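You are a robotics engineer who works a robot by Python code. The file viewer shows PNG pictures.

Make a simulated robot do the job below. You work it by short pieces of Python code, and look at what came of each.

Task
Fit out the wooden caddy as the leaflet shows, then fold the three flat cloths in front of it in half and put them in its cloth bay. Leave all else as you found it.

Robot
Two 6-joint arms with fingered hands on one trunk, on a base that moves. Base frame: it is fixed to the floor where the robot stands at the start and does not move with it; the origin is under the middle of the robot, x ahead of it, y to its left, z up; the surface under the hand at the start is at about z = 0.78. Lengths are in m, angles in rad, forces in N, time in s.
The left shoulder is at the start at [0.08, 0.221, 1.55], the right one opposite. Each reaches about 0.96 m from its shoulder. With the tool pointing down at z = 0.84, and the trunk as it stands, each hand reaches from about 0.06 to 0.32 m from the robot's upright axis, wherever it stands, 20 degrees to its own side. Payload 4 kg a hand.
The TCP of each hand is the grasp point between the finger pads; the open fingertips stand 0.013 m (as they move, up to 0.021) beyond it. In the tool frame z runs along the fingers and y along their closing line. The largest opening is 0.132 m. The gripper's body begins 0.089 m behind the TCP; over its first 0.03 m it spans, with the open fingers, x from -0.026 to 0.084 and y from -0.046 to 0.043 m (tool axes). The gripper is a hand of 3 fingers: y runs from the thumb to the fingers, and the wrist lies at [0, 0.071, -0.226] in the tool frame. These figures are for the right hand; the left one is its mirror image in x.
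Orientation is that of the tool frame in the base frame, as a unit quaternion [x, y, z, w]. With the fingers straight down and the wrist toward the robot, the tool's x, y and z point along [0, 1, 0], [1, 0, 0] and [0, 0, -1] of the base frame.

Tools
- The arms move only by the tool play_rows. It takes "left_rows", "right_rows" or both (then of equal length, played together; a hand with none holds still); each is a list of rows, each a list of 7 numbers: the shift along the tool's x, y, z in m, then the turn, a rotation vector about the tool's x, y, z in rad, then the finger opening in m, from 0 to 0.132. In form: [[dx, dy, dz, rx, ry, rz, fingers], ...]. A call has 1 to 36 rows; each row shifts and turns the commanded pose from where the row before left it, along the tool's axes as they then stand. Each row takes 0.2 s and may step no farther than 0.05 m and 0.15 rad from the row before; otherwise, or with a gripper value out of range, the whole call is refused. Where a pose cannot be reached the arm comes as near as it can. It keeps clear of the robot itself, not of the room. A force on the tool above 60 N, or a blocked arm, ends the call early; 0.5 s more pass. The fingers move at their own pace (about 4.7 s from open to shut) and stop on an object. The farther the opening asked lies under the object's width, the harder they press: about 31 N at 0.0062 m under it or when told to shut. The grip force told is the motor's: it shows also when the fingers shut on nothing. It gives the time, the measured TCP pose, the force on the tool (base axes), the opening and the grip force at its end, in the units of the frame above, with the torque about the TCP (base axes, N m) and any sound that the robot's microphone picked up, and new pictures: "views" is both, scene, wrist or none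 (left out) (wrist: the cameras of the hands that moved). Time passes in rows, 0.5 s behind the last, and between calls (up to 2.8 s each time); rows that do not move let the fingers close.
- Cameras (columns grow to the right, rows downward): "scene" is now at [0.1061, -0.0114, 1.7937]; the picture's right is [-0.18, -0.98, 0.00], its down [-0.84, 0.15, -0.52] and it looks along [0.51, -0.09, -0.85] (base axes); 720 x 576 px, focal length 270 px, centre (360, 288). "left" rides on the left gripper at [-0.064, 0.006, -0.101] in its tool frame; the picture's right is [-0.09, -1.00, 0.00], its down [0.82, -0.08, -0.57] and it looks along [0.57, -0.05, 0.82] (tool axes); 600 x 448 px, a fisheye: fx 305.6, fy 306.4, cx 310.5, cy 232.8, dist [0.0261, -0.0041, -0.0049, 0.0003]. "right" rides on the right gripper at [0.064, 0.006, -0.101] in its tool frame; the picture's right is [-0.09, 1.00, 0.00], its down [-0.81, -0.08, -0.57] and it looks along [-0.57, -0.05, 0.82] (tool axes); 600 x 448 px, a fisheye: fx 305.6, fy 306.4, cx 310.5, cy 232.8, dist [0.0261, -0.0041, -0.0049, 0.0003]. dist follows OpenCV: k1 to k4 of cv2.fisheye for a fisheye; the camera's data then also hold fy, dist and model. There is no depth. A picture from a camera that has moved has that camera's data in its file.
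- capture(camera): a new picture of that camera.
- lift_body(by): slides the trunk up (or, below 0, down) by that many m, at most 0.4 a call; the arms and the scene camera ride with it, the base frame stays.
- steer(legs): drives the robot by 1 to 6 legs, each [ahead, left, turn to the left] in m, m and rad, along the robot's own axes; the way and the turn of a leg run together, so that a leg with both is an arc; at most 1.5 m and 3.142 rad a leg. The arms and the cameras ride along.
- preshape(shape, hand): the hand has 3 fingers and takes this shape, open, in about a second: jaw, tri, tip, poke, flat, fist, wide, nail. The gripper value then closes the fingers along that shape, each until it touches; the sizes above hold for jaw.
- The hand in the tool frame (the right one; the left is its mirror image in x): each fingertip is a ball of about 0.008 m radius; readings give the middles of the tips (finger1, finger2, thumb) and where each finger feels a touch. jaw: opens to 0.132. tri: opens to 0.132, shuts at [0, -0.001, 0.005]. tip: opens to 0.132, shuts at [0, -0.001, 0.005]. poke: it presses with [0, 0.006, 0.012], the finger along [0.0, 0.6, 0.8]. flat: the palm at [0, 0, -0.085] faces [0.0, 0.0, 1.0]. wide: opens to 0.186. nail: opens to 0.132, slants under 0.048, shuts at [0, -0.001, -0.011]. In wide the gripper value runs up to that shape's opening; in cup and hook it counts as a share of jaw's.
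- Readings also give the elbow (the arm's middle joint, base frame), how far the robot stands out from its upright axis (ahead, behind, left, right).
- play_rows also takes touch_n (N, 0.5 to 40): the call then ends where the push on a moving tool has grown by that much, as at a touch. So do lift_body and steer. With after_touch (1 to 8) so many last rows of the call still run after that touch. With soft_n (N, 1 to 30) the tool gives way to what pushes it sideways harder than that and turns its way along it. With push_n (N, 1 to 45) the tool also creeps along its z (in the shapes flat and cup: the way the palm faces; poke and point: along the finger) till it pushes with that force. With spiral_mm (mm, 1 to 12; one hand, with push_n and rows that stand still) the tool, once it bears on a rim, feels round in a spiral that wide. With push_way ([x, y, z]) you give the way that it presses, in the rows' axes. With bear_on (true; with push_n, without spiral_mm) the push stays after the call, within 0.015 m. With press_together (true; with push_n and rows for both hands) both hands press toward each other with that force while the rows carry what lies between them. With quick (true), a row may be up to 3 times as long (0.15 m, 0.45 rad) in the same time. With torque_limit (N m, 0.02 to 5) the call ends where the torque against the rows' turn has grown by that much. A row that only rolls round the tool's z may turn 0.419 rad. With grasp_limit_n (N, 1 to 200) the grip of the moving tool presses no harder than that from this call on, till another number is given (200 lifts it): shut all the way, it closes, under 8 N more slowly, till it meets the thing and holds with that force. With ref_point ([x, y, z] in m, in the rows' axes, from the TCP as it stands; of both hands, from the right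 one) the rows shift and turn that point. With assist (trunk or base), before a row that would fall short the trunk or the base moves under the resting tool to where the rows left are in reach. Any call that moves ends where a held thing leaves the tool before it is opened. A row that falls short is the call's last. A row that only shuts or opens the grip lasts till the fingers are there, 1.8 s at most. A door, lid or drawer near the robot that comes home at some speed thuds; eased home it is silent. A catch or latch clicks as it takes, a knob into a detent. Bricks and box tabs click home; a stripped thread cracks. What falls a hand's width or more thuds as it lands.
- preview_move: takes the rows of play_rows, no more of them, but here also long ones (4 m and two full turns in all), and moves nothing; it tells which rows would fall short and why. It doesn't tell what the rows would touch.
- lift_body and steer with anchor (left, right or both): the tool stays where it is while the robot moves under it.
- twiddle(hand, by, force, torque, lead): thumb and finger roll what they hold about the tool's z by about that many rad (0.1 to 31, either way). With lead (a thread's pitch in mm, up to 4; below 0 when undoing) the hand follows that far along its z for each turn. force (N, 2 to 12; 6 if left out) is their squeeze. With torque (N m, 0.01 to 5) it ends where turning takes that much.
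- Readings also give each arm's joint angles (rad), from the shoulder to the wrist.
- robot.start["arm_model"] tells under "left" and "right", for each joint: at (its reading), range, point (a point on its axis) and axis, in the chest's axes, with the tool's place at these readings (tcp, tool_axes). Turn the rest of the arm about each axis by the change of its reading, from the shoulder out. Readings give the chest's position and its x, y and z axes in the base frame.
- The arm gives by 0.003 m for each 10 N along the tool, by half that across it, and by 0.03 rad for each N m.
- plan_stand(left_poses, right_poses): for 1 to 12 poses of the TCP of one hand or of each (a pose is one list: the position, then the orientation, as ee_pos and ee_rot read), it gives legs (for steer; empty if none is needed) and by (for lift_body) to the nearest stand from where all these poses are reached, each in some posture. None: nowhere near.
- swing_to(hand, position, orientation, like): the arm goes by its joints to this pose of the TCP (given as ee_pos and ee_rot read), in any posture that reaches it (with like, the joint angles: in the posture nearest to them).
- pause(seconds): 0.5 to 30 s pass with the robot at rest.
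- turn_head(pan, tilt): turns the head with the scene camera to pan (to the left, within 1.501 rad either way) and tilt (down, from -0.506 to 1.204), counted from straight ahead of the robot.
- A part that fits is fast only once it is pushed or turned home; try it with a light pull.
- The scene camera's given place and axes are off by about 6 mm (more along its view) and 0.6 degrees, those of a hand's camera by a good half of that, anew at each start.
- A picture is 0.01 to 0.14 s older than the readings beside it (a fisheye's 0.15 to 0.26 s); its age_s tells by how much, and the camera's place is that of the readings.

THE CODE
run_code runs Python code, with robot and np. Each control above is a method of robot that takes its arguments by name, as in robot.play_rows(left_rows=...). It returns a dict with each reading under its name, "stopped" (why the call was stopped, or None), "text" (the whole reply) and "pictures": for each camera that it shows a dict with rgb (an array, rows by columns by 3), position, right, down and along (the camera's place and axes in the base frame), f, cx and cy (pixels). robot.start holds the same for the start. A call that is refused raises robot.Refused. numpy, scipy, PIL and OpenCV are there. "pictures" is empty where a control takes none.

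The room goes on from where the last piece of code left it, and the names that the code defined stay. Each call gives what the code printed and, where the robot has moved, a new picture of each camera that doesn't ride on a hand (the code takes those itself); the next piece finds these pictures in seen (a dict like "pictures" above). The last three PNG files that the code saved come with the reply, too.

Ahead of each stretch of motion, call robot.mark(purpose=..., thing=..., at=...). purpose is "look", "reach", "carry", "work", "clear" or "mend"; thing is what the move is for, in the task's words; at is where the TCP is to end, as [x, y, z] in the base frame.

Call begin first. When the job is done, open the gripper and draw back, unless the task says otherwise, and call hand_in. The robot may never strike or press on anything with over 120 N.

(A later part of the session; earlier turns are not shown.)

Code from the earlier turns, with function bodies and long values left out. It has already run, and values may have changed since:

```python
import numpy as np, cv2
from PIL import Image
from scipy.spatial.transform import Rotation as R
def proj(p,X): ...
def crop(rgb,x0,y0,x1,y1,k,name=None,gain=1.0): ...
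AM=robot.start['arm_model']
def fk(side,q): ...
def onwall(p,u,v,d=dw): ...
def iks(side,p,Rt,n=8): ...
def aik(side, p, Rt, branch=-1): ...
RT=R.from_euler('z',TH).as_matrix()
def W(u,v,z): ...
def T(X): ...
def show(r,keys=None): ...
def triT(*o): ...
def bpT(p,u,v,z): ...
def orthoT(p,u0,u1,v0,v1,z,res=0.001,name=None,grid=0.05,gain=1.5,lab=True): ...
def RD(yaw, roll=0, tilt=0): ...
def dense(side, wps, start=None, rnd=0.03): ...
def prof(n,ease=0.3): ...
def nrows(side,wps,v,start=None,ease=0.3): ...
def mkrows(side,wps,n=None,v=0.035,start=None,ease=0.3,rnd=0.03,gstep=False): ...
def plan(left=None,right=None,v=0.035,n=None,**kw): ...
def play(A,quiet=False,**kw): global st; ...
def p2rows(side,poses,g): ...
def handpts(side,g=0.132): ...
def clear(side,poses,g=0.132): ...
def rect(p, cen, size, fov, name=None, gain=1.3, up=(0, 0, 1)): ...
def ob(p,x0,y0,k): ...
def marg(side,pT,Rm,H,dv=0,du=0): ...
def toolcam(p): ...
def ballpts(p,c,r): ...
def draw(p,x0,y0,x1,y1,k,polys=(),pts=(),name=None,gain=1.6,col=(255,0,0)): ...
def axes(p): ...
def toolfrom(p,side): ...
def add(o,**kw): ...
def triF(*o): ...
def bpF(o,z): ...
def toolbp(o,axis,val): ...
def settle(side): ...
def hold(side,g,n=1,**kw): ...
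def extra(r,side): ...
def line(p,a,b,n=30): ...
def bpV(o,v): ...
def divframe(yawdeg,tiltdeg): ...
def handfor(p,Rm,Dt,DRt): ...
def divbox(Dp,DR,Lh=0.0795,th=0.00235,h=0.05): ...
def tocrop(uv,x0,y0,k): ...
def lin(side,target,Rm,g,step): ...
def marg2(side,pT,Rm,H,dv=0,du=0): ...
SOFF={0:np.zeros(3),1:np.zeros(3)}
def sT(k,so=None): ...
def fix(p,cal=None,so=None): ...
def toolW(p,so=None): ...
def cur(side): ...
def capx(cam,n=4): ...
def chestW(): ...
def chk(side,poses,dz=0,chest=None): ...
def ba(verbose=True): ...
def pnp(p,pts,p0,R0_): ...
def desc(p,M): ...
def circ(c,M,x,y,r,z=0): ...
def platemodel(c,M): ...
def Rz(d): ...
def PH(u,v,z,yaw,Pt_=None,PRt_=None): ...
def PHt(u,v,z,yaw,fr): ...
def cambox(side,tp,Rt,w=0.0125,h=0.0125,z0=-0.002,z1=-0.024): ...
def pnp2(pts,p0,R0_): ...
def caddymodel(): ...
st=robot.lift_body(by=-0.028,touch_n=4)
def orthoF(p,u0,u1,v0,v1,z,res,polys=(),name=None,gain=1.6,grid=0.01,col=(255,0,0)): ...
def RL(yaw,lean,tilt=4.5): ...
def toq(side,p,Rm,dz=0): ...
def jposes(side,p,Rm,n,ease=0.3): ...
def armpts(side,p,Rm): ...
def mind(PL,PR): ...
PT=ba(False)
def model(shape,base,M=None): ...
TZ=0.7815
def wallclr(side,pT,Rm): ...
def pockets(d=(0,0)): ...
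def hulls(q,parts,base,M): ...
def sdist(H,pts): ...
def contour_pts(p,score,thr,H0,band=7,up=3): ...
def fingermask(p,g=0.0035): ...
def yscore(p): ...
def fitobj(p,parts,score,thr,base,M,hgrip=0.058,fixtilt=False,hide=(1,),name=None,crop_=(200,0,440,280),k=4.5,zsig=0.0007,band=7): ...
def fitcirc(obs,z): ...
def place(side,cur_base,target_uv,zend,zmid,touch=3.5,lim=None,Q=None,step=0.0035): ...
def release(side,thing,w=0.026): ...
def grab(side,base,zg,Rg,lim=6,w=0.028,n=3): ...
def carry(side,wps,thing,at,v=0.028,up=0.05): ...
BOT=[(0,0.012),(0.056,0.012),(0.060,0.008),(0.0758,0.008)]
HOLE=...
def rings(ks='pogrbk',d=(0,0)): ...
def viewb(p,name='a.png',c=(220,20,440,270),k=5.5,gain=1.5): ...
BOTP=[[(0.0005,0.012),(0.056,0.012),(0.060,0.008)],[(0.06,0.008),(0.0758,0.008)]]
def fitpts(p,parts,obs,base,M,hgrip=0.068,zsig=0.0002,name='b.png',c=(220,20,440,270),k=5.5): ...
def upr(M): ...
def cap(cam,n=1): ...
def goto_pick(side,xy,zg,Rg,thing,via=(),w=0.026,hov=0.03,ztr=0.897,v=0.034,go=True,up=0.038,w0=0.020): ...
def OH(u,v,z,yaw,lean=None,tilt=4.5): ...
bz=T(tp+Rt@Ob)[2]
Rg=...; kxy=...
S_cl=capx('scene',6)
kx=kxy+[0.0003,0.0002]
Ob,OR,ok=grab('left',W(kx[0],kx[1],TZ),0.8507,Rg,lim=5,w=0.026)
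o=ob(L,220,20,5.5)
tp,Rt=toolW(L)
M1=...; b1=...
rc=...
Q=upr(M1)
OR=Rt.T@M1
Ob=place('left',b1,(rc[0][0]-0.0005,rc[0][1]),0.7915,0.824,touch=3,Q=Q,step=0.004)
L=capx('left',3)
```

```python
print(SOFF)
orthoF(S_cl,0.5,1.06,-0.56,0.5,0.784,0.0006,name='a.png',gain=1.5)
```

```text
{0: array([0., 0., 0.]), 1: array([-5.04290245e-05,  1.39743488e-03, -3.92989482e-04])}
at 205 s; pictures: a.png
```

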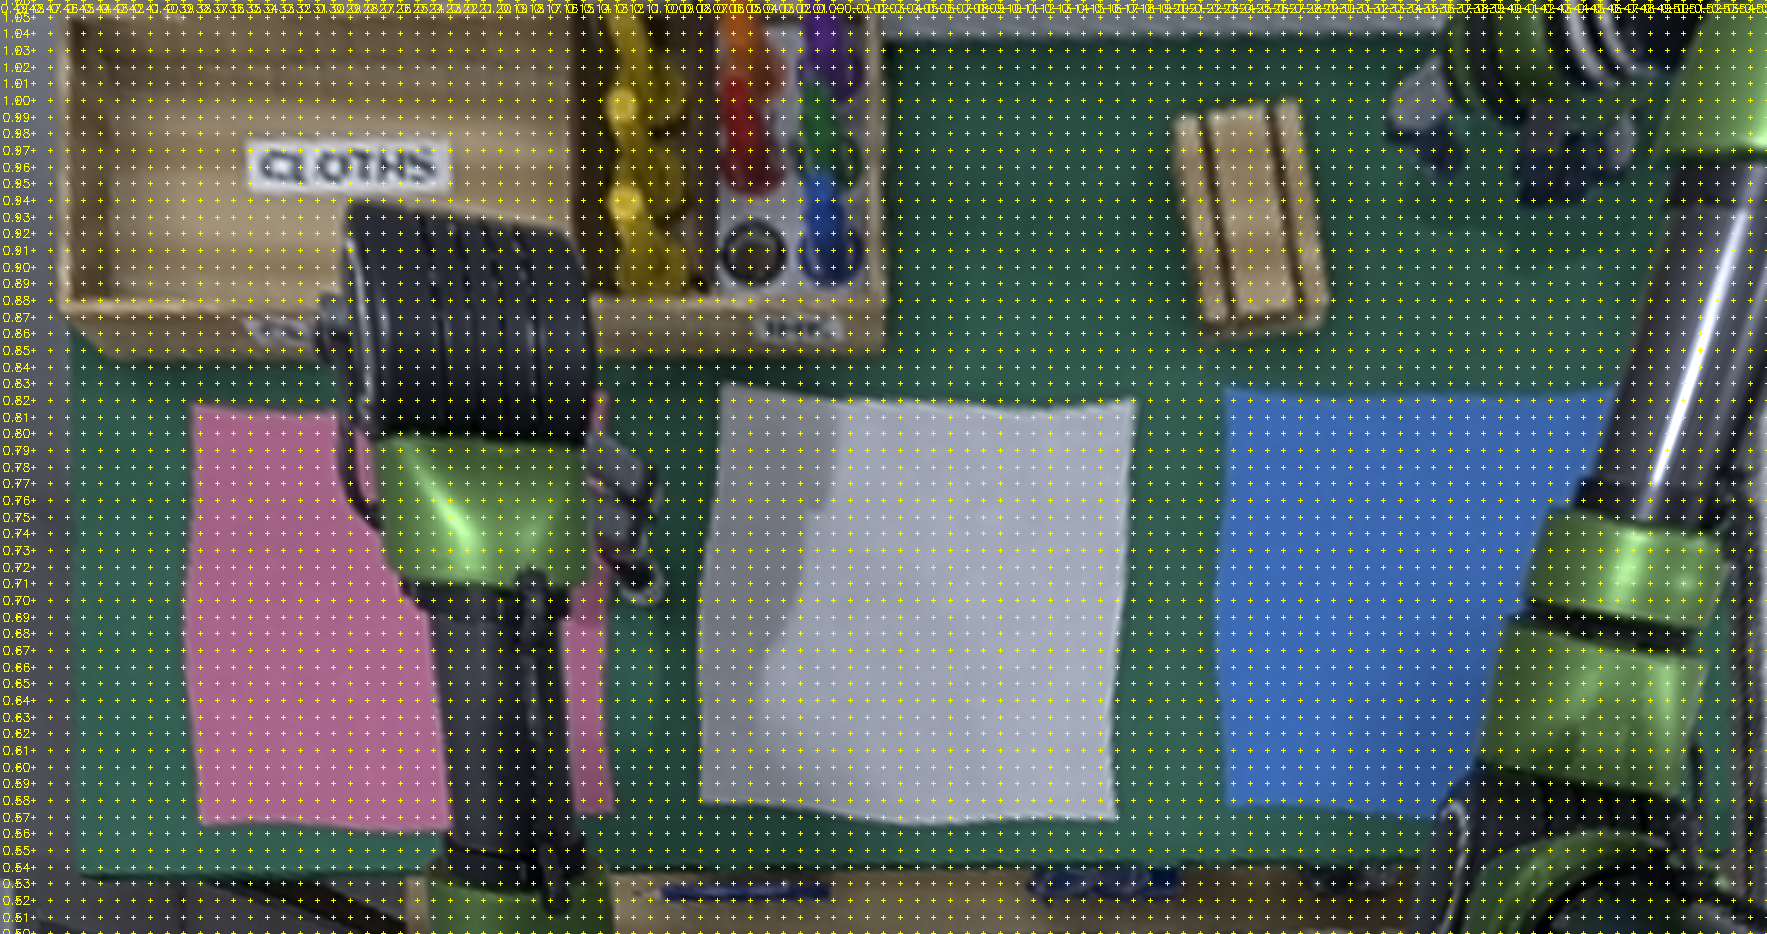

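```python
def RC(side,dl,tau,lean=0):
    # closing line along u (fingers near, thumb far), turned by dl; then fingers pitched forward by tau about v
    sg=1 if side=='left' else -1
    M=RD(-sg*(180-dl),lean*sg,0)
    return RT@R.from_euler('y',-np.radians(tau)).as_matrix()@RT.T@M
def qseq(side,poses,H,bv,bu=0.244,q0=None,cw=None):
    c=W(bu+0.006,bv-0.004,H) if cw is None else cw[0]; C=RT if cw is None else cw[1]; rg=np.array(AM[side]['range']);out=[];ms=[]
    for p,M in poses:
        cands=[]
        for br in ((-1,1) if q0 is not None else (-1,)):
            q,m=aik(side,C.T@(p-c),C.T@M,br)
            if q is None: continue
            if q0 is not None:
                for j in (4,6): q[j]+=2*np.pi*np.round((q0[j]-q[j])/(2*np.pi))
            cands.append(q)
        if not cands: out.append(np.full(7,np.nan));ms.append(-1);continue
        q=min(cands,key=lambda q:0 if q0 is None else np.abs(q-q0).sum());q0=q
        m=np.minimum(q-rg[:,0],rg[:,1]-q);m[2]=9;m[3]=min(m[3],q[3]-0.2);out.append(q);ms.append(m.min())
    return np.array(out),np.array(ms)
print(T(chestW()[0]), T(RC('left',0,30)[:,2]), T(RC('left',20,0,10)[:,2]),T(RC('right',20,0,10)[:,2]))
np.set_printoptions(linewidth=170,suppress=True)
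for name,bv,vl,vr in [('blue',-0.22,-0.262,-0.462),('white',0.09,0.05,-0.15),('pink',0.09,0.358,0.158)]:
    for side,v in (('left',vl),('right',vr)):
        for dl in (0,10,20,30):
            q,m=qseq(side,[(W(0.70,v,z),RC(side,dl,0)) for z in (0.796,0.87,0.95)],1.349,bv)
            print(name,side,dl,m.round(2),q[0].round(2))
for H in (1.30,1.349):
  for side,v in (('left',0.383),('right',0.185)):
    for dl in (0,10,20,30):
        ps=[(W(u,v,z),RC(side,dl,t)) for u,z,t in [(0.72,0.96,10),(0.8,0.965,25),(0.9,0.96,40),(0.98,0.94,50),(1.0,0.91,55),(0.95,0.865,40),(0.895,0.835,20)]]
        q,m=qseq(side,ps,H,0.09);print(H,side,dl,m.round(2),q[:,4].round(1),q[:,5].round(1),q[:,6].round(1))
```

```text
[ 0.24950511 -0.10066909  1.3494    ] [ 5.00000000e-01 -1.18638359e-18 -8.66025404e-01] [ 0.05939117 -0.16317591 -0.98480775] [ 0.05939117  0.16317591 -0.98480775]
blue left 0 [0.58 0.49 0.34] [-0.7   0.05  0.    1.76 -0.45 -1.27 -2.42]
blue left 10 [0.65 0.47 0.27] [-0.72  0.07  0.    1.73 -0.54 -1.36 -2.25]
blue left 20 [0.55 0.38 0.2 ] [-0.74  0.1   0.    1.7  -0.61 -1.45 -2.09]
blue left 30 [0.45 0.29 0.12] [-0.75  0.13  0.    1.66 -0.67 -1.56 -1.94]
blue right 0 [-0.08 -0.09 -0.1 ] [ 0.05 -0.2   0.    2.02  0.04 -1.12  3.08]
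blue right 10 [ 0.03  0.01 -0.02] [ 0.01 -0.2   0.    2.02 -0.11 -1.12 -2.97]
blue right 20 [0.26 0.2  0.14] [-0.03 -0.19  0.    2.01 -0.26 -1.16 -2.74]
blue right 30 [0.46 0.38 0.25] [-0.06 -0.17  0.    1.99 -0.39 -1.23 -2.54]
white left 0 [0.58 0.48 0.34] [-0.7   0.05  0.    1.76 -0.45 -1.27 -2.43]
white left 10 [0.65 0.47 0.27] [-0.72  0.07  0.    1.74 -0.54 -1.35 -2.25]
white left 20 [0.56 0.38 0.2 ] [-0.74  0.1   0.    1.7  -0.61 -1.45 -2.09]
white left 30 [0.45 0.29 0.12] [-0.75  0.13  0.    1.67 -0.66 -1.55 -1.94]
white right 0 [-0.09 -0.1  -0.11] [ 0.05 -0.2   0.    2.02  0.03 -1.12  3.09]
white right 10 [ 0.04  0.01 -0.01] [ 0.01 -0.2   0.    2.02 -0.12 -1.13 -2.96]
white right 20 [0.26 0.2  0.14] [-0.03 -0.19  0.    2.01 -0.26 -1.17 -2.74]
white right 30 [0.47 0.38 0.25] [-0.07 -0.17  0.    1.99 -0.39 -1.23 -2.53]
pink left 0 [ 0.04  0.02 -0.01] [ 0.17 -0.19  0.    2.01  0.12 -1.13  2.96]
pink left 10 [-0.09 -0.1  -0.11] [ 0.13 -0.19  0.    2.01 -0.03 -1.12 -3.09]
pink left 20 [0.14 0.1  0.05] [ 0.09 -0.19  0.    2.   -0.18 -1.14 -2.86]
pink left 30 [0.35 0.28 0.2 ] [ 0.05 -0.17  0.    1.99 -0.32 -1.19 -2.65]
pink right 0 [0.64 0.54 0.34] [-0.77  0.11  0.    1.68 -0.49 -1.28 -2.36]
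pink right 10 [0.63 0.46 0.27] [-0.79  0.14  0.    1.65 -0.57 -1.37 -2.19]
pink right 20 [0.53 0.37 0.19] [-0.8   0.17  0.    1.62 -0.63 -1.47 -2.03]
pink right 30 [0.43 0.27 0.11] [-0.81  0.2   0.    1.57 -0.68 -1.57 -1.88]
1.3 left 0 [0.03 0.04 0.1  0.28 0.74 0.24 0.07] [0.2 0.2 0.3 0.5 0.9 0.4 0.2] [-1.6 -1.2 -0.8 -0.4 -0.2 -0.5 -0.9] [3.  3.  2.9 2.7 2.3 2.8 2.9]
1.3 left 10 [-0.13 -0.16 -0.19 -0.19 -0.09 -0.17 -0.18] [0.1 0.1 0.1 0.1 0.2 0.1 0. ] [-1.6 -1.2 -0.8 -0.4 -0.1 -0.5 -0.9] [3.1 3.2 3.2 3.2 3.1 3.2 3.2]
1.3 left 20 [0.01 0.08 0.19 0.36 0.68 0.3  0.16] [-0.1 -0.1 -0.1 -0.3 -0.5 -0.2 -0.2] [-1.6 -1.2 -0.8 -0.4 -0.2 -0.5 -0.9] [-3.  -2.9 -2.8 -2.6 -2.3 -2.7 -2.8]
1.3 left 30 [0.14 0.26 0.45 0.71 0.96 0.64 0.4 ] [-0.2 -0.2 -0.3 -0.5 -0.8 -0.4 -0.3] [-1.6 -1.3 -0.9 -0.5 -0.3 -0.6 -1. ] [-2.8 -2.7 -2.6 -2.3 -1.9 -2.4 -2.6]
1.3 right 0 [0.36 0.48 0.66 1.03 0.98 0.98 0.64] [-0.6 -0.7 -0.9 -1.2 -1.6 -1.1 -0.7] [-1.6 -1.3 -0.9 -0.7 -0.6 -0.7 -1. ] [-2.6 -2.5 -2.3 -2.  -1.6 -2.  -2.4]
1.3 right 10 [0.29 0.61 0.86 1.13 0.95 1.07 0.84] [-0.7 -0.8 -1.  -1.3 -1.6 -1.2 -0.8] [-1.7 -1.4 -1.  -0.8 -0.7 -0.8 -1.1] [-2.4 -2.4 -2.1 -1.8 -1.5 -1.8 -2.2]
1.3 right 20 [0.22 0.52 0.87 1.09 0.91 1.03 0.84] [-0.8 -0.9 -1.1 -1.4 -1.6 -1.2 -0.8] [-1.8 -1.5 -1.1 -0.9 -0.9 -1.  -1.2] [-2.3 -2.2 -2.  -1.6 -1.3 -1.7 -2. ]
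1.3 right 30 [0.14 0.42 0.75 0.97 0.87 0.93 0.73] [-0.9 -1.  -1.1 -1.4 -1.6 -1.2 -0.9] [-1.9 -1.6 -1.3 -1.  -1.  -1.1 -1.3] [-2.2 -2.  -1.8 -1.5 -1.2 -1.5 -1.8]
1.349 left 0 [0.06 0.08 0.17 0.49 1.11 0.39 0.11] [0.2 0.2 0.3 0.7 1.6 0.5 0.2] [-1.4 -1.1 -0.6 -0.3 -0.2 -0.4 -0.8] [2.9 2.9 2.8 2.5 1.5 2.6 2.9]
1.349 left 10 [-0.12 -0.15 -0.17 -0.14  1.1  -0.14 -0.18] [0.1 0.1 0.1 0.1 1.4 0.1 0. ] [-1.4 -1.1 -0.6 -0.2 -0.  -0.3 -0.7] [3.1 3.1 3.2 3.1 1.9 3.1 3.2]
1.349 left 20 [0.02 0.1  0.22 0.48 1.09 0.39 0.19] [-0.1 -0.1 -0.1 -0.4 -1.2 -0.3 -0.2] [-1.4 -1.1 -0.6 -0.3 -0.1 -0.4 -0.8] [-3.  -2.9 -2.8 -2.5 -1.6 -2.6 -2.8]
1.349 left 30 [0.2  0.32 0.51 0.88 1.09 0.77 0.46] [-0.2 -0.2 -0.3 -0.6 -1.2 -0.6 -0.3] [-1.5 -1.1 -0.7 -0.4 -0.3 -0.4 -0.8] [-2.8 -2.7 -2.5 -2.1 -1.5 -2.2 -2.5]
1.349 right 0 [0.47 0.57 0.79 1.04 0.82 0.96 0.75] [-0.6 -0.8 -1.  -1.4 -1.8 -1.3 -0.7] [-1.5 -1.2 -0.9 -0.6 -0.6 -0.7 -0.9] [-2.5 -2.4 -2.2 -1.8 -1.3 -1.8 -2.3]
1.349 right 10 [0.39 0.69 0.99 1.   0.77 0.92 0.95] [-0.7 -0.9 -1.1 -1.5 -1.8 -1.3 -0.8] [-1.6 -1.3 -1.  -0.8 -0.8 -0.8 -1. ] [-2.3 -2.3 -2.  -1.6 -1.2 -1.6 -2. ]
1.349 right 20 [0.31 0.6  0.92 0.96 0.73 0.88 0.93] [-0.8 -0.9 -1.1 -1.5 -1.7 -1.3 -0.9] [-1.7 -1.4 -1.1 -0.9 -0.9 -0.9 -1.1] [-2.2 -2.1 -1.8 -1.4 -1.1 -1.5 -1.9]
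1.349 right 30 [0.22 0.5  0.81 0.92 0.68 0.83 0.82] [-0.8 -1.  -1.2 -1.4 -1.7 -1.3 -0.9] [-1.8 -1.5 -1.2 -1.  -1.  -1.  -1.2] [-2.1 -1.9 -1.7 -1.3 -1.  -1.3 -1.7]
at 205 s; pictures: none, as the robot has not moved
```

```python
DV=-0.122
WO=0.046
pl=W(0.702,-0.262-DV,0.865);pr=W(0.702,-0.460-DV,0.865);Rl=RC('left',5,0);Rr=RC('right',21,0)
n=34
PR=jposes('right',pr,Rr,n,ease=0.12)
rowsR=p2rows('right',PR,np.linspace(0.026,WO,n))
a=np.array(rowsR);print(np.linalg.norm(a[:,:3],axis=1).max(),np.linalg.norm(a[:,3:6],axis=1).max())
print(np.array([T(p) for p,M in PR])[::3].round(3).tolist());print(clear('right',PR,0.046),min(wallclr('right',T(p),M) for p,M in PR))
tp,Rt=cur('left')
rowsL,PL=mkrows('left',[(tp+W(-0.002,0,0.042),Rt,0.02),(W(0.78,0.02,0.91),RL(-125,5,2),0.03),(W(0.705,-0.09,0.90),RC('left',15,0),WO),(pl,Rl,WO)],n=n,ease=0.12)
print(chk('left',PL)[0],chk('right',PR)[0]);print(mind(PL,PR))
print(np.array([T(p) for p,M in PL])[::3].round(3).tolist())
print(robot.preview_move(left_rows=rowsL,right_rows=rowsR)['text'])
```

```text
0.01806258379540205 0.1549954978892993
[[0.862, -0.352, 0.922], [0.883, -0.357, 0.927], [0.903, -0.351, 0.941], [0.912, -0.333, 0.956], [0.908, -0.306, 0.966], [0.891, -0.277, 0.966], [0.862, -0.253, 0.953], [0.825, -0.241, 0.931], [0.785, -0.247, 0.904], [0.747, -0.272, 0.88], [0.715, -0.313, 0.866], [0.702, -0.338, 0.865]]
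zmin 0.850 umax 0.946 0.096
[0.3  0.29 0.27 0.24 0.22 0.22 0.22 0.22 0.22 0.22 0.22 0.23 0.23 0.24 0.26 0.27 0.28 0.29 0.3  0.31 0.32 0.33 0.34 0.35 0.36 0.37 0.39 0.4  0.43 0.45 0.48 0.5  0.52
 0.53] [0.24 0.25 0.26 0.27 0.28 0.3  0.31 0.32 0.33 0.34 0.36 0.37 0.38 0.39 0.41 0.42 0.43 0.44 0.46 0.47 0.48 0.5  0.51 0.5  0.49 0.48 0.47 0.45 0.44 0.43 0.42 0.33 0.26
 0.22]
[0.36 0.36 0.36 0.35 0.34 0.33 0.32 0.31 0.3  0.3  0.29 0.28 0.27 0.26 0.26 0.25 0.24 0.24 0.24 0.24 0.23 0.23 0.22 0.21 0.21 0.21 0.2  0.2  0.2  0.19 0.18 0.17 0.17
 0.17]
[[0.882, 0.043, 0.87], [0.879, 0.042, 0.898], [0.851, 0.036, 0.909], [0.813, 0.028, 0.91], [0.782, 0.016, 0.909], [0.763, -0.004, 0.908], [0.749, -0.026, 0.906], [0.734, -0.048, 0.904], [0.719, -0.07, 0.902], [0.707, -0.094, 0.895], [0.703, -0.124, 0.876], [0.702, -0.14, 0.865]]
every row is in reach
left fingertips at the last pose, as now bent (base frame): [[0.701, -0.07, 0.859], [0.702, -0.094, 0.858], [0.724, -0.078, 0.86]]
right fingertips at the last pose, as now bent (base frame): [[0.703, -0.283, 0.86], [0.71, -0.26, 0.86], [0.75, -0.284, 0.86]]
at 205 s; pictures: scene
```

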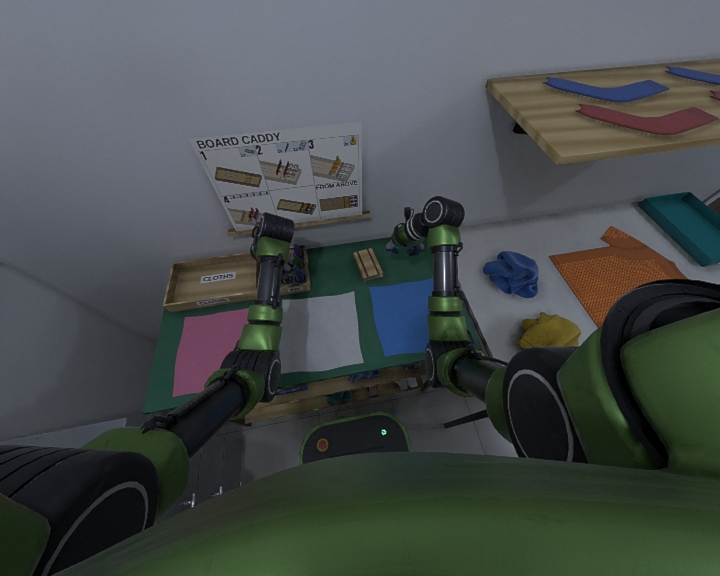

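```python
release('left','black ink bottle',w=0.020)
print(st['stopped'],st['left_grip_width'],st.get('left_touch'))
n=36
PR=jposes('right',pr,Rr,n,ease=0.12);rowsR=p2rows('right',PR,np.linspace(0.026,WO,n))
tp,Rt=cur('left')
rowsL,PL=mkrows('left',[(tp+W(-0.002,0,0.042),Rt,0.02),(W(0.78,0.02,0.91),RL(-125,5,2),0.03),(W(0.705,-0.09,0.90),RC('left',15,0),WO),(pl,Rl,WO)],n=n,ease=0.12)
robot.mark(purpose='reach',thing='blue cloth',at=W(0.702,-0.262,0.80).tolist())
play({'left_rows':rowsL,'right_rows':rowsR},quiet=True,grasp_limit_n=200)
print(st['text'])
```

```text
None 0.0198 None
clock: 214.0
left_ee_pos: [0.7124, -0.0794, 0.8642]
left_ee_rot: [0.768, -0.64, 0.001, 0.0]
left_force: [0.7, -0.5, 0.2]
left_torque: [0.06, 0.11, 0.03]
left_grip_width: 0.0431
left_grasp_force: 0.1
left_shape: jaw
left_fingertips: [[-0.0122, 0.0303, 0.0058], [0.0116, 0.0304, 0.0045], [0.0003, -0.0315, 0.0046]]
left_joint angles: [-0.723, 0.112, 0.0, 1.894, -0.487, -1.487, -2.419]
left_elbow: [0.377, 0.101, 0.981]
right_ee_pos: [0.7279, -0.2774, 0.8656]
right_ee_rot: [-0.603, 0.798, 0.001, -0.002]
right_force: [0.4, 0.4, 0.0]
right_torque: [-0.05, 0.06, -0.03]
right_grip_width: 0.046
right_grasp_force: 0.1
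right_shape: jaw
right_fingertips: [[0.0116, 0.0314, 0.0049], [-0.0122, 0.0314, 0.0045], [0.0004, -0.032, 0.004]]
right_joint angles: [-0.021, -0.143, 0.0, 2.178, -0.253, -1.384, -2.787]
right_elbow: [0.338, -0.294, 0.973]
left joints allow a turn about the tool's z of: [0.524, -0.873]
right joints allow a turn about the tool's z of: [1.222, -0.175]
trunk travel left (down, up): [-0.602, 0.238]
robot x, y, heading: [0.2518, -0.0764, 0.094]
stands out: [0.53, 0.29, 0.32, 0.32]
chest position: [0.2559, -0.0803, 1.3494]
chest axes: [[0.9957, 0.0929, -0.0016], [-0.0929, 0.9957, 0.0006], [0.0016, -0.0004, 1.0]]
head pan, tilt: [-0.18, 1.018]
at 214 s; pictures: scene
```

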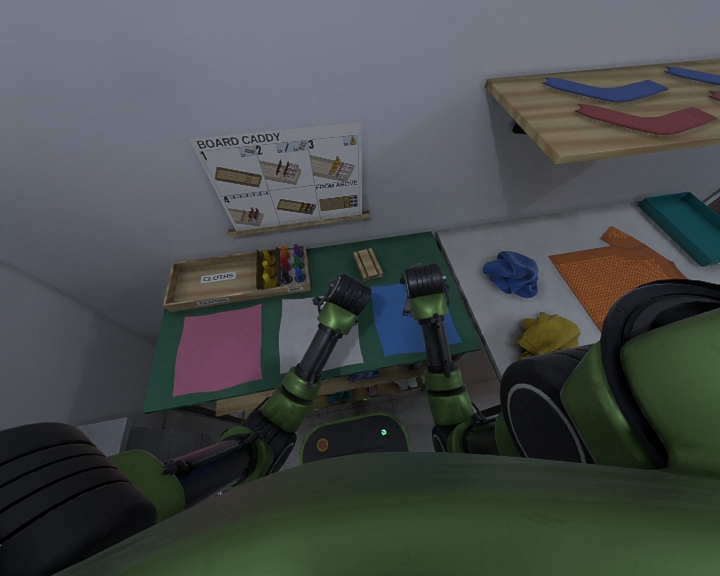

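```python
S1=capx('scene',8)
crop(S1['rgb'],150,220,330,320,9,'a.png',1.7)
crop(S1['rgb'],280,300,560,480,6,'b.png',1.7)
L1=capx('left',4);R1=capx('right',4)
Image.fromarray(np.hstack([L1['rgb'],R1['rgb']])).resize((1920,717)).save('c.png')
# base outline
o=ob(S1,0,0,1)
for z in (0.15,0.25,0.35): print(z,[bpF(o(*p),z).round(3) for p in [(301,460),(409,450),(355,413)]])
```

```text
0.15 [array([0.358, 0.149, 0.15 ]), array([ 0.312, -0.342,  0.15 ]), array([ 0.507, -0.123,  0.15 ])]
0.25 [array([0.357, 0.13 , 0.25 ]), array([ 0.314, -0.327,  0.25 ]), array([ 0.496, -0.123,  0.25 ])]
0.35 [array([0.356, 0.112, 0.35 ]), array([ 0.316, -0.311,  0.35 ]), array([ 0.485, -0.122,  0.35 ])]
at 214 s; pictures: a.png, b.png, c.png
```

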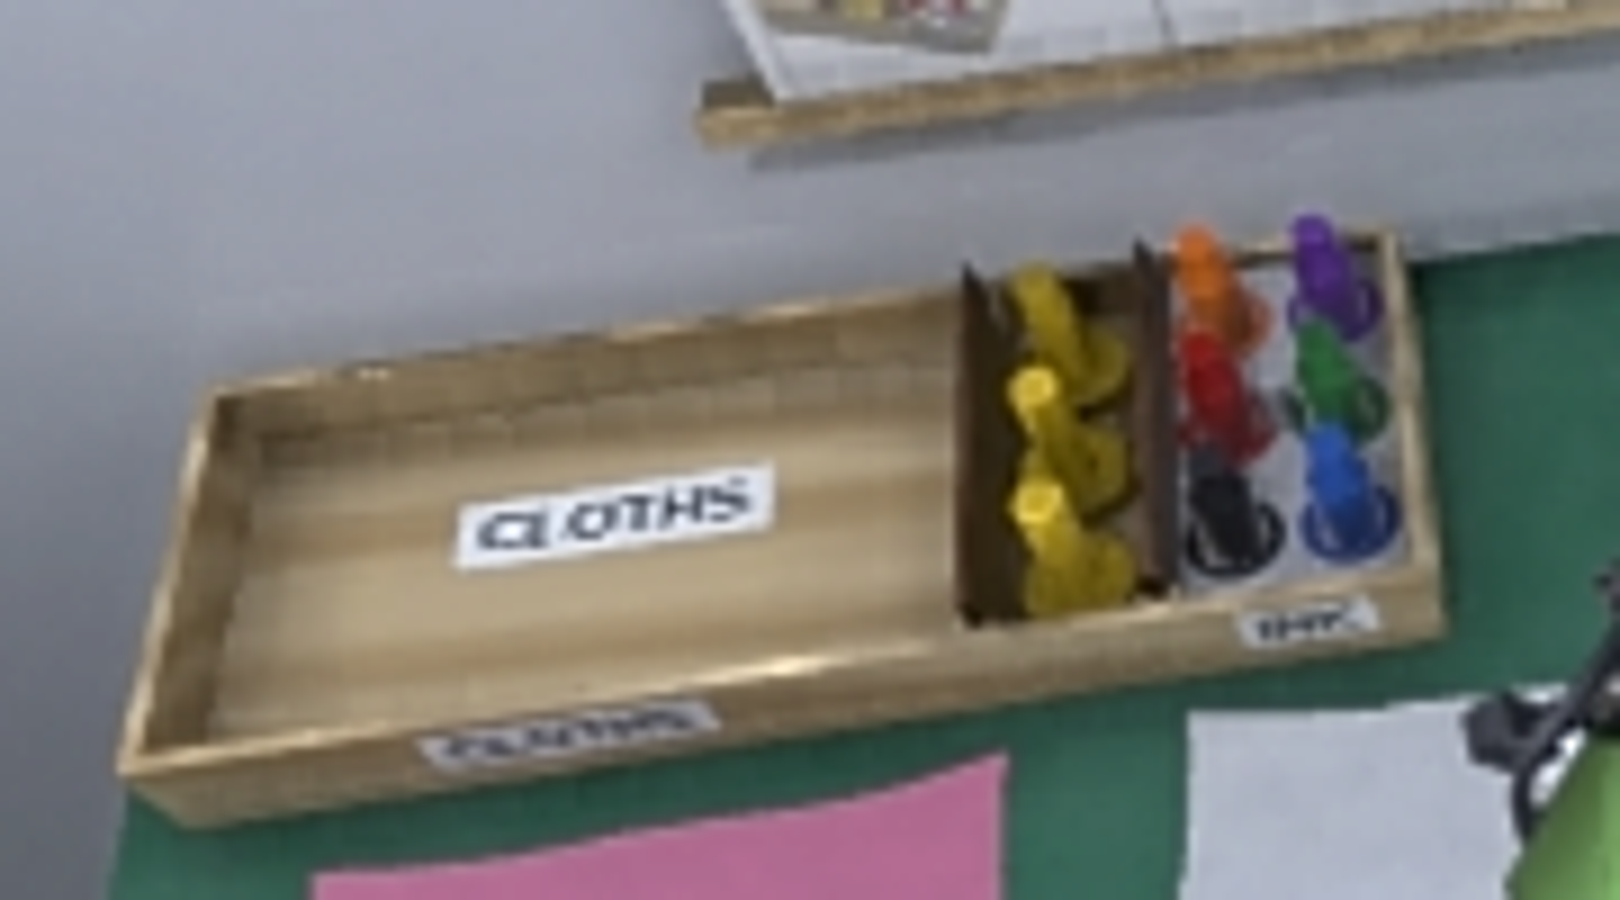

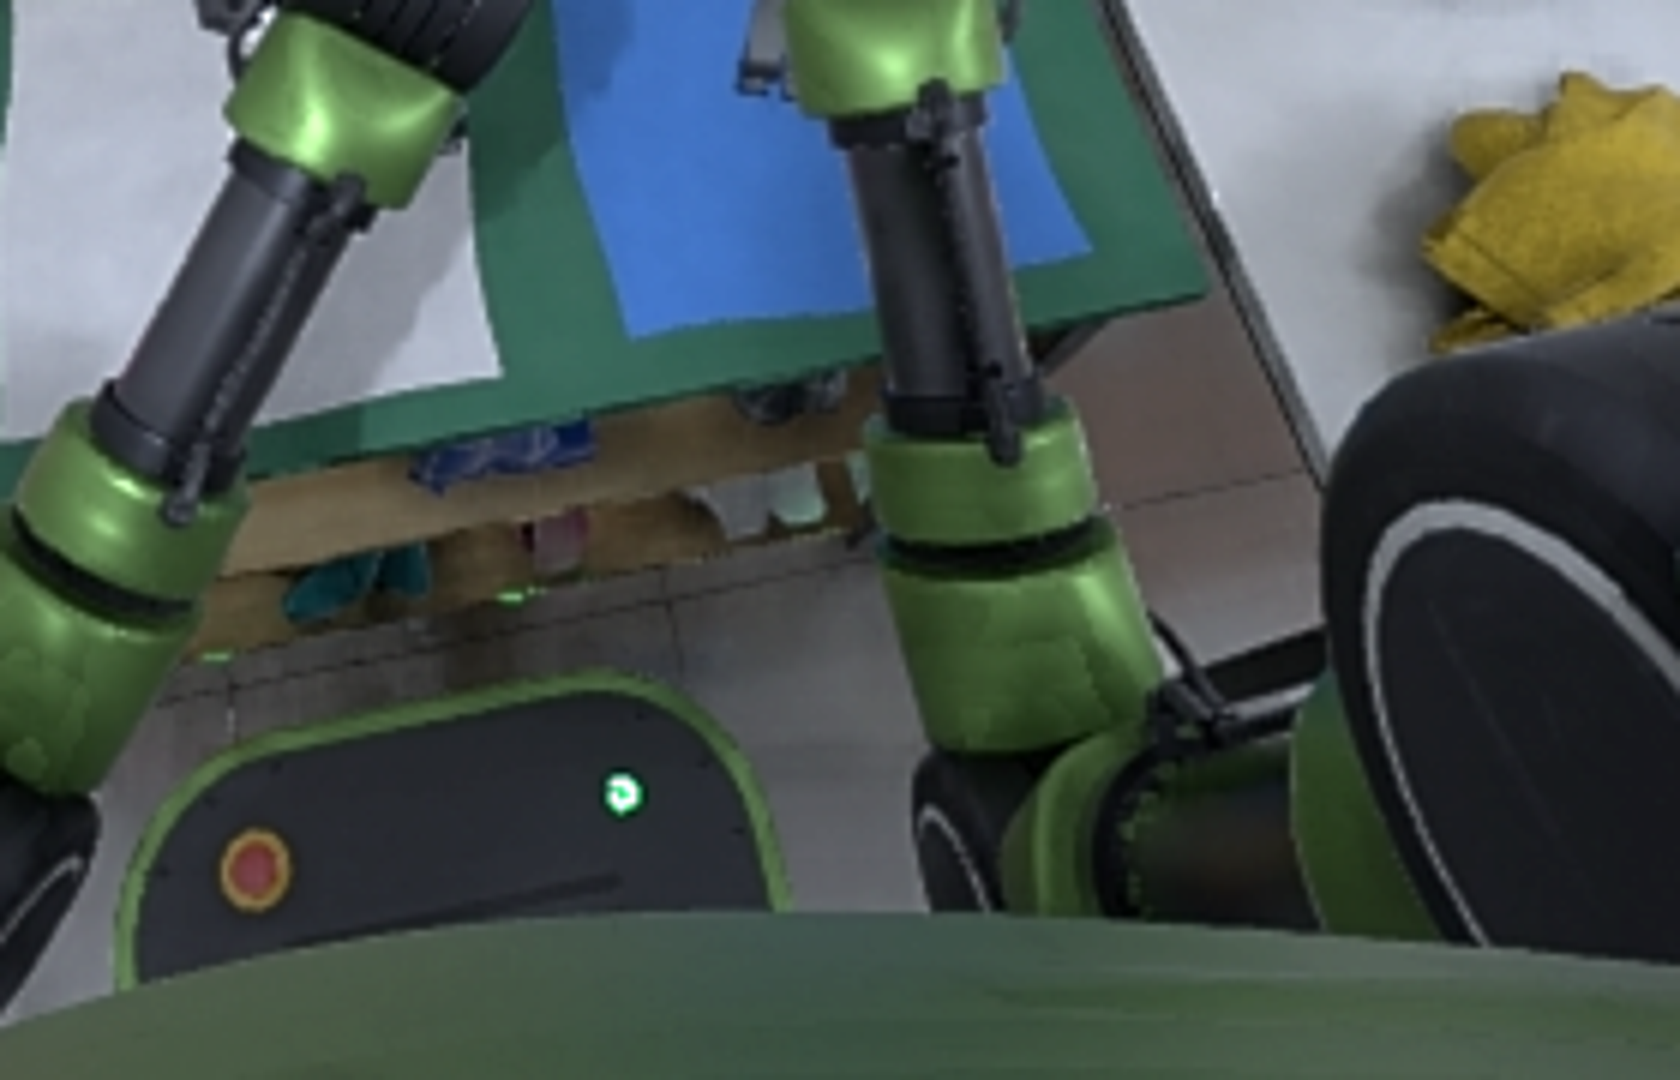

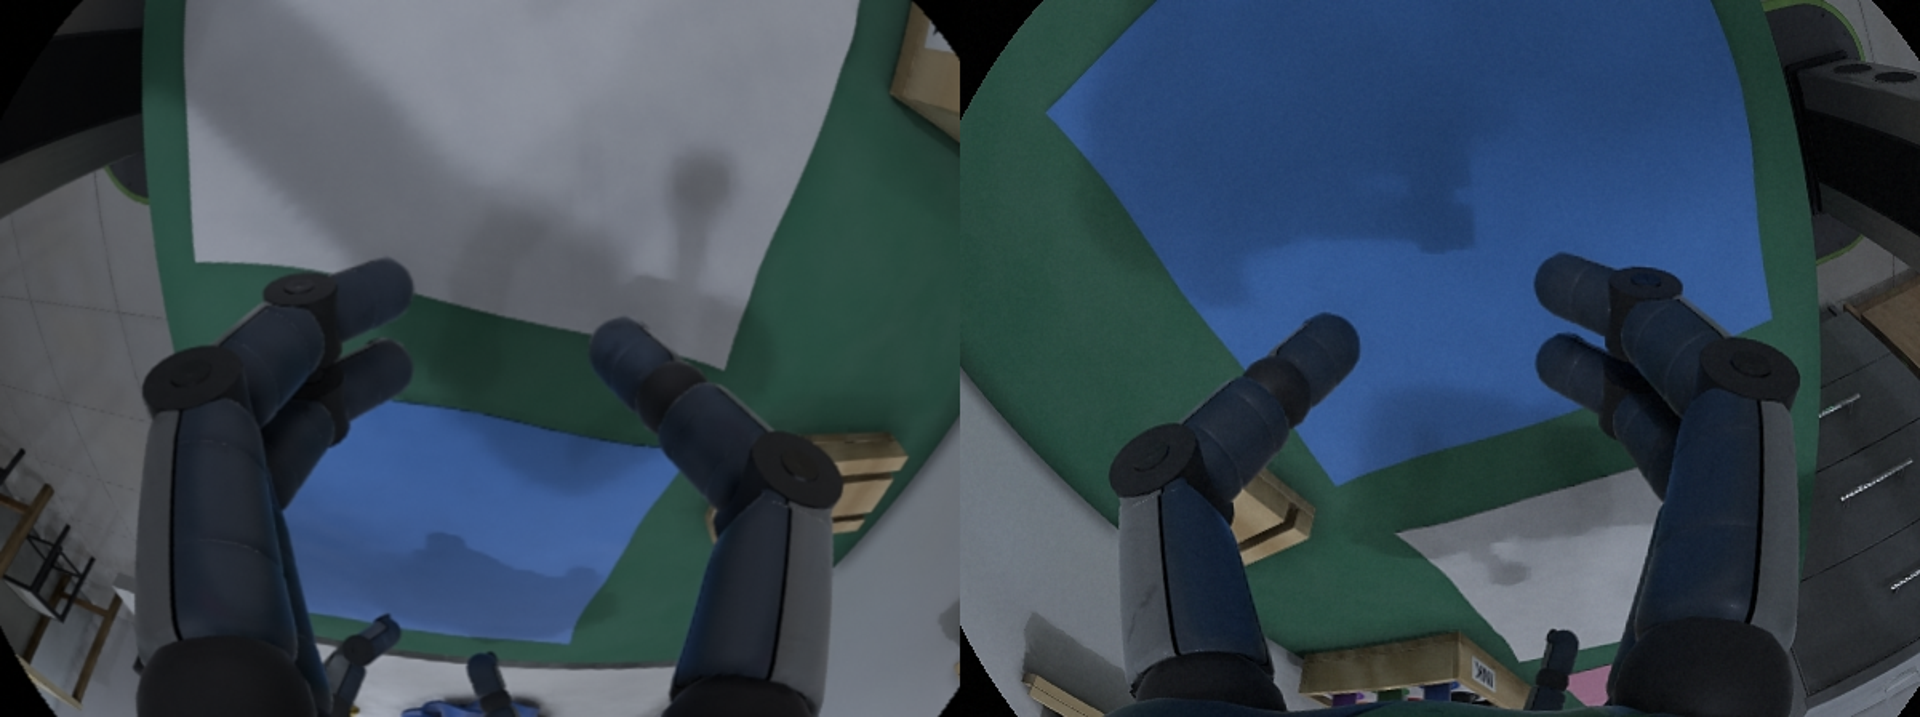

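```python
robot.mark(purpose='reach',thing='blue cloth',at=W(0.702,-0.262,0.865).tolist())
st=robot.steer(legs=[[-0.001,-0.122,0]]);print(st['stopped'],st['robot x, y, heading'] if 'robot x, y, heading' in st else st['text'])
SOFF[2]=SOFF[1].copy();STAND=2
L2=capx('left',4);R2=capx('right',4);S2=capx('scene',6)
print(T(cur('left')[0]),T(cur('right')[0]))
a=orthoF(L2,0.55,0.86,-0.52,-0.16,0.783,0.0004,gain=1.5,grid=0.02);b=orthoF(R2,0.55,0.86,-0.56,-0.20,0.783,0.0004,gain=1.5,grid=0.02)
Image.fromarray(np.hstack([a,b])).save('a.png')
```

```text
None [0.2652, -0.2049, 0.092]
[ 0.70205816 -0.26574889  0.86450775] [ 0.70191617 -0.46341037  0.86519736]
at 216 s; pictures: scene, a.png
```

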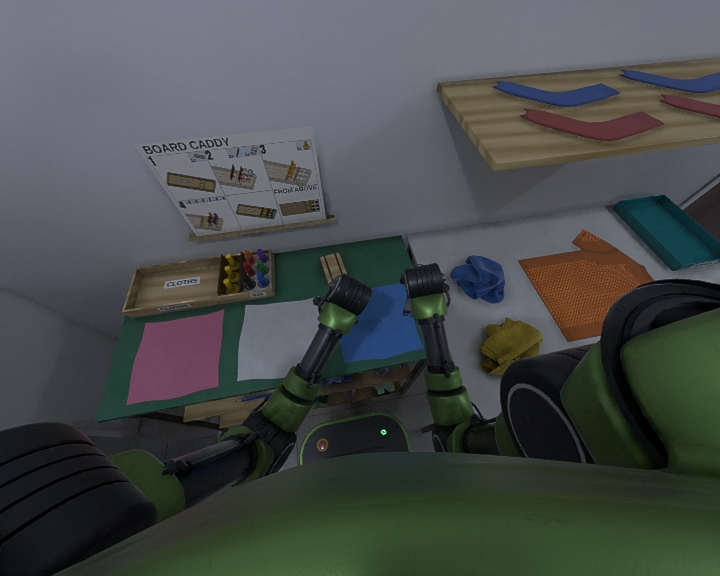

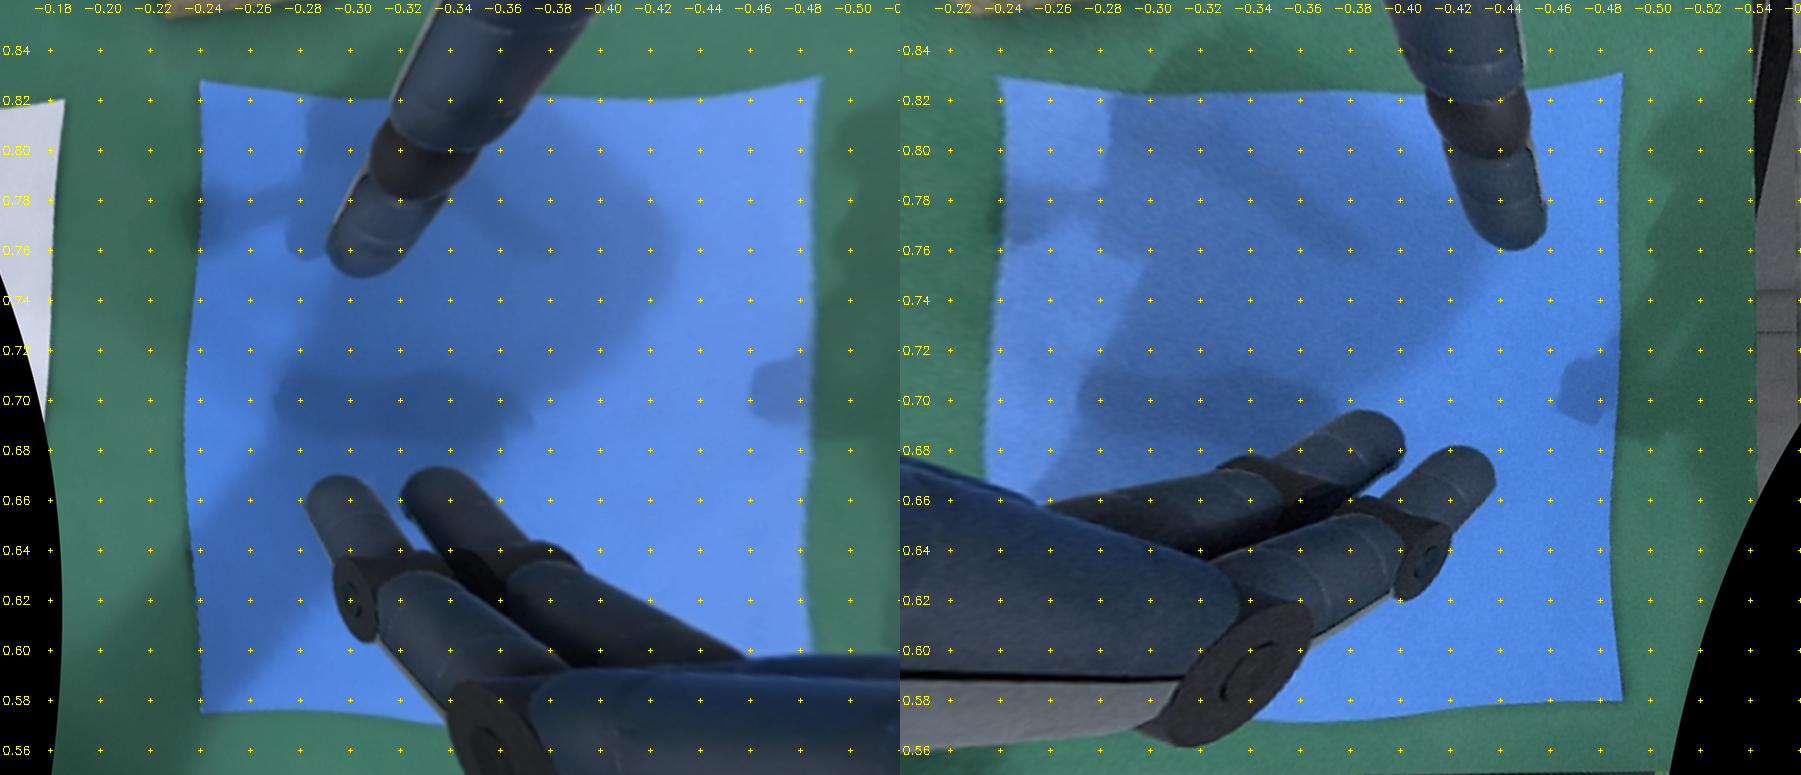

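```python
def rd():
    for s_ in ('left','right'):
        print(s_,T(cur(s_)[0]).round(4),'F',st[s_+'_force'],'w',st[s_+'_grip_width'],'gf',st[s_+'_grasp_force'],'touch',st.get(s_+'_touch'),'tips',st[s_+'_fingertips'])
    print('stopped',st['stopped'],st.get('clock'))
def both(name='a.png',n=3,gain=1.5,box=(100,0,520,448),k=2.3):
    global LL,RR
    LL=capx('left',n);RR=capx('right',n);ims=[]
    for p in (LL,RR):
        im=p['rgb'][box[1]:box[3],box[0]:box[2]].astype(np.float32)*gain
        ims.append(cv2.resize(np.clip(im,0,255).astype(np.uint8),None,fx=k,fy=k,interpolation=cv2.INTER_CUBIC))
    Image.fromarray(np.hstack(ims)).save(name)
gl=W(0.7005,-0.261,0.8005);gr=W(0.7025,-0.462,0.8005)
A,PP=plan(left=[(gl,Rl,WO)],right=[(gr,Rr,WO)],v=0.02)
robot.mark(purpose='reach',thing='blue cloth',at=W(0.7005,-0.261,0.797).tolist())
play(A,quiet=True);rd()
z7=[0,0,0,0,0,0,WO]
play({'left_rows':[z7]*3,'right_rows':[z7]*3},quiet=True,push_n=7);rd();print(st['text'][:600])
both()
```

```text
left rows 5 min margin 0.55 at 0 end 0.65 [-0.71  0.07  0.    1.75 -0.49 -1.31 -2.35]
right rows 5 min margin 0.23 at 0 end 0.28 [-0.03 -0.17  0.    2.01 -0.28 -1.19 -2.72]
left [ 0.7001 -0.2597  0.8006] F [0.9, -1.0, 0.7] w 0.0431 gf 0.1 touch None tips [[-0.012, 0.0312, 0.0072], [0.0116, 0.0304, 0.0045], [0.0003, -0.0315, 0.0046]]
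right [ 0.7026 -0.4603  0.801 ] F [0.3, 0.7, 1.0] w 0.046 gf 0.1 touch None tips [[0.0116, 0.0314, 0.0049], [-0.0122, 0.0314, 0.0045], [0.0004, -0.032, 0.004]]
stopped None 217.3
left [ 0.7007 -0.26    0.7962] F [-0.7, 0.1, 7.1] w 0.0438 gf 0.0 touch None tips [[-0.0116, 0.0314, 0.0056], [0.0116, 0.0304, 0.0045], [0.0001, -0.0304, 0.0041]]
right [ 0.7019 -0.4608  0.7966] F [0.3, 0.0, 1.0] w 0.046 gf 0.0 touch None tips [[0.0116, 0.0314, 0.0049], [-0.0122, 0.0314, 0.0045], [0.0004, -0.032, 0.004]]
stopped None 218.3
clock: 218.3
left_ee_pos: [0.7213, -0.1988, 0.7956]
left_ee_rot: [0.766, -0.643, 0.001, -0.001]
left_force: [-0.7, 0.1, 7.1]
left_mean force: [0.25, -0.81, 2.29]
left_torque: [0.19, 0.09, 0.04]
left_grip_width: 0.0438
left_grasp_force: 0.0
left_shape: jaw
left_fingertips: [[-0.0116, 0.0314, 0.0056], [0.0116, 0.0304, 0.0045], [0.0001, -0.0304, 0.0041]]
left_joint angles: [-0.716, 0.063, 0.0, 1.745, -0.497, -1.309, -2.339]
left_elbow: [0.373, -0.012, 0.978]
right_ee_pos: [0.7382, -0.3991, 0.7966]
right_ee_rot: [-0.603, 0.798, 0.001, -0.002]
right_force: [0.3, 0.0, 1.0]
right_mean force: [0.34, 0
at 218 s; pictures: scene, a.png
```

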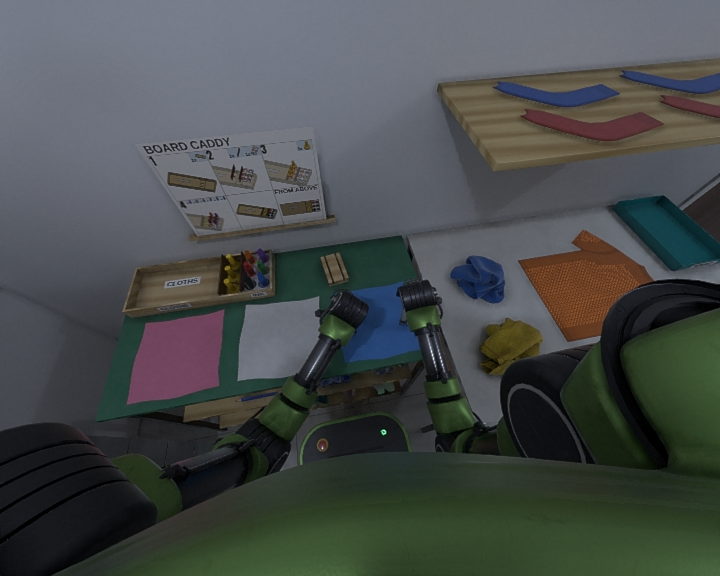

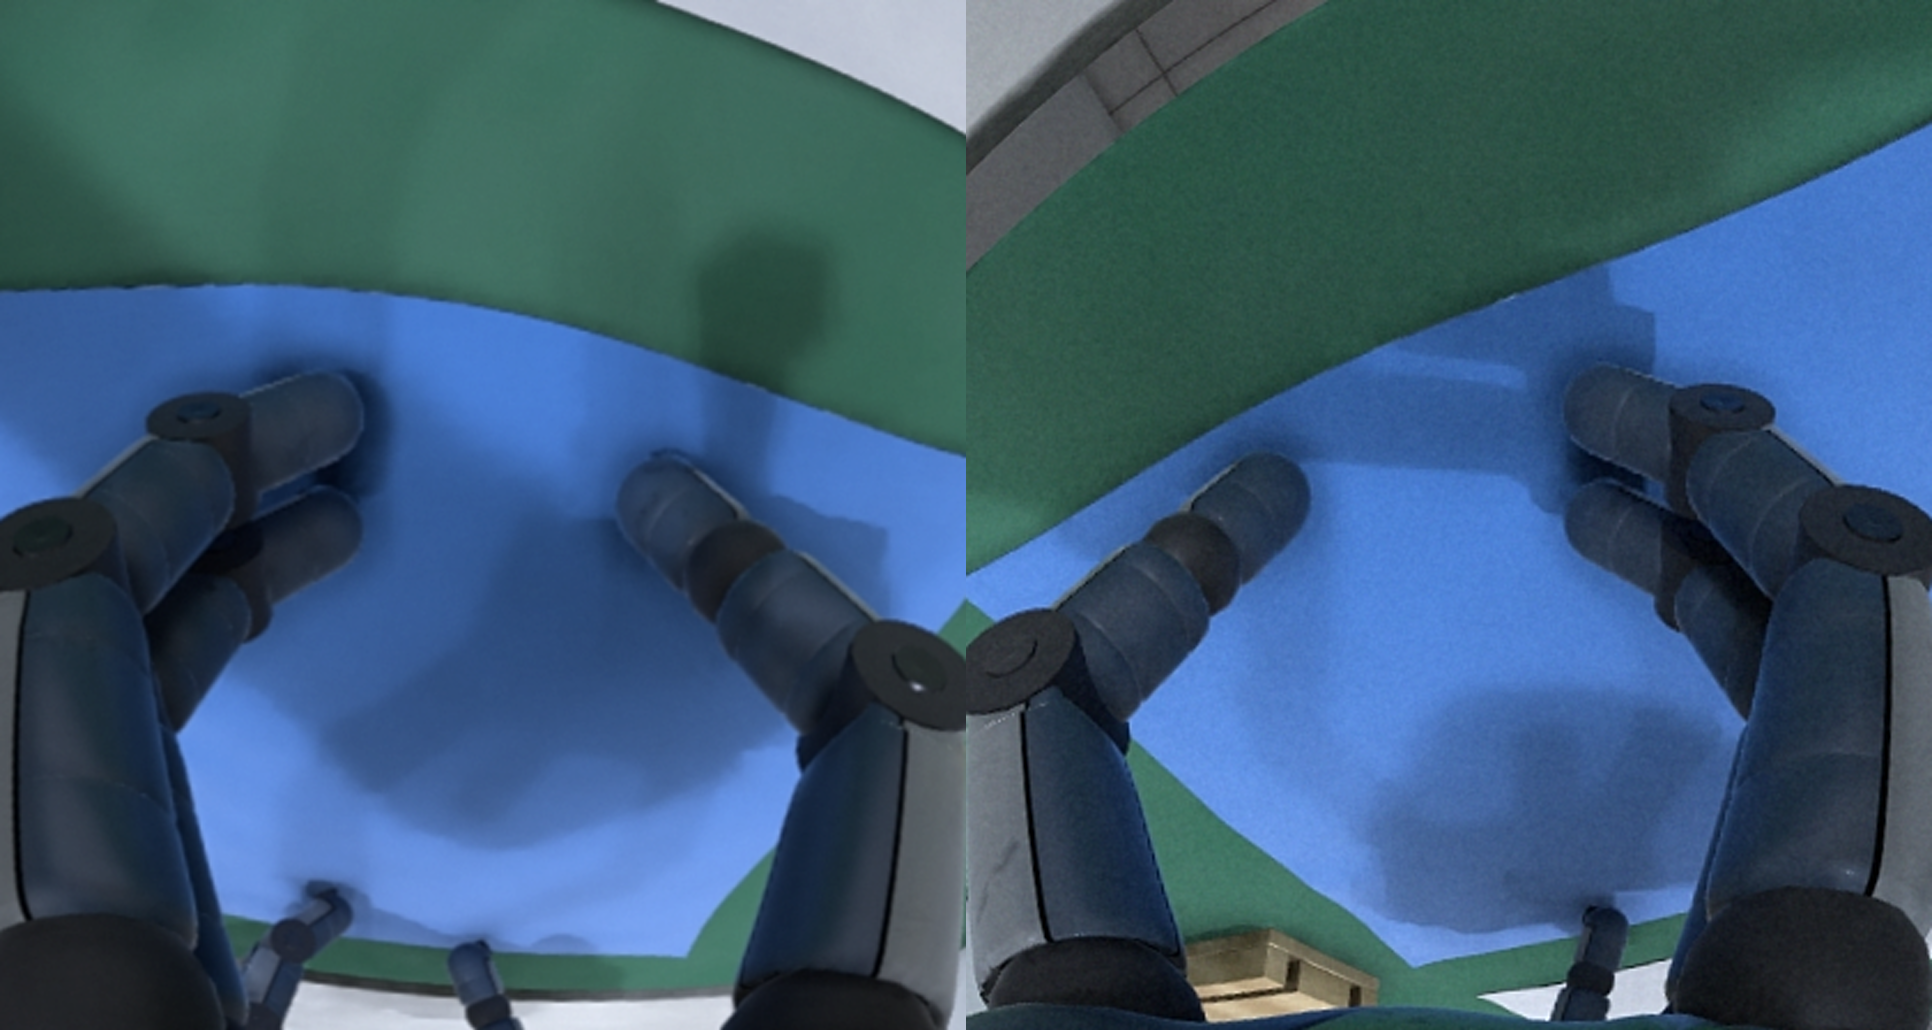

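```python
def pinchrows(w0,nh=3,stp=0.004):
    ws=[w0]*nh+list(np.arange(w0-stp,0.0,-stp))+[0,0,0]
    return [[0,0,0,0,0,0,float(max(w,0))] for w in ws]
rows=pinchrows(WO,4)
robot.mark(purpose='reach',thing='blue cloth',at=W(0.7005,-0.261,0.796).tolist())
play({'left_rows':rows,'right_rows':rows},quiet=True,push_n=8);rd()
both()
```

```text
left [ 0.7016 -0.2594  0.796 ] F [2.2, -0.9, 7.6] w 0.0348 gf 0.0 touch None tips [[-0.0122, 0.0254, 0.005], [0.0122, 0.0244, 0.0049], [-0.0006, -0.0263, 0.0037]]
right [ 0.7027 -0.4608  0.7945] F [0.3, 0.3, 7.4] w 0.0352 gf 0.2 touch None tips [[0.0122, 0.025, 0.0047], [-0.0124, 0.0248, 0.0047], [0.0, -0.0252, 0.003]]
stopped stopped in row 6 (left hand): the held thing left the tool; the commanded pose is now the measured one 220.3
at 220 s; pictures: scene, a.png
```

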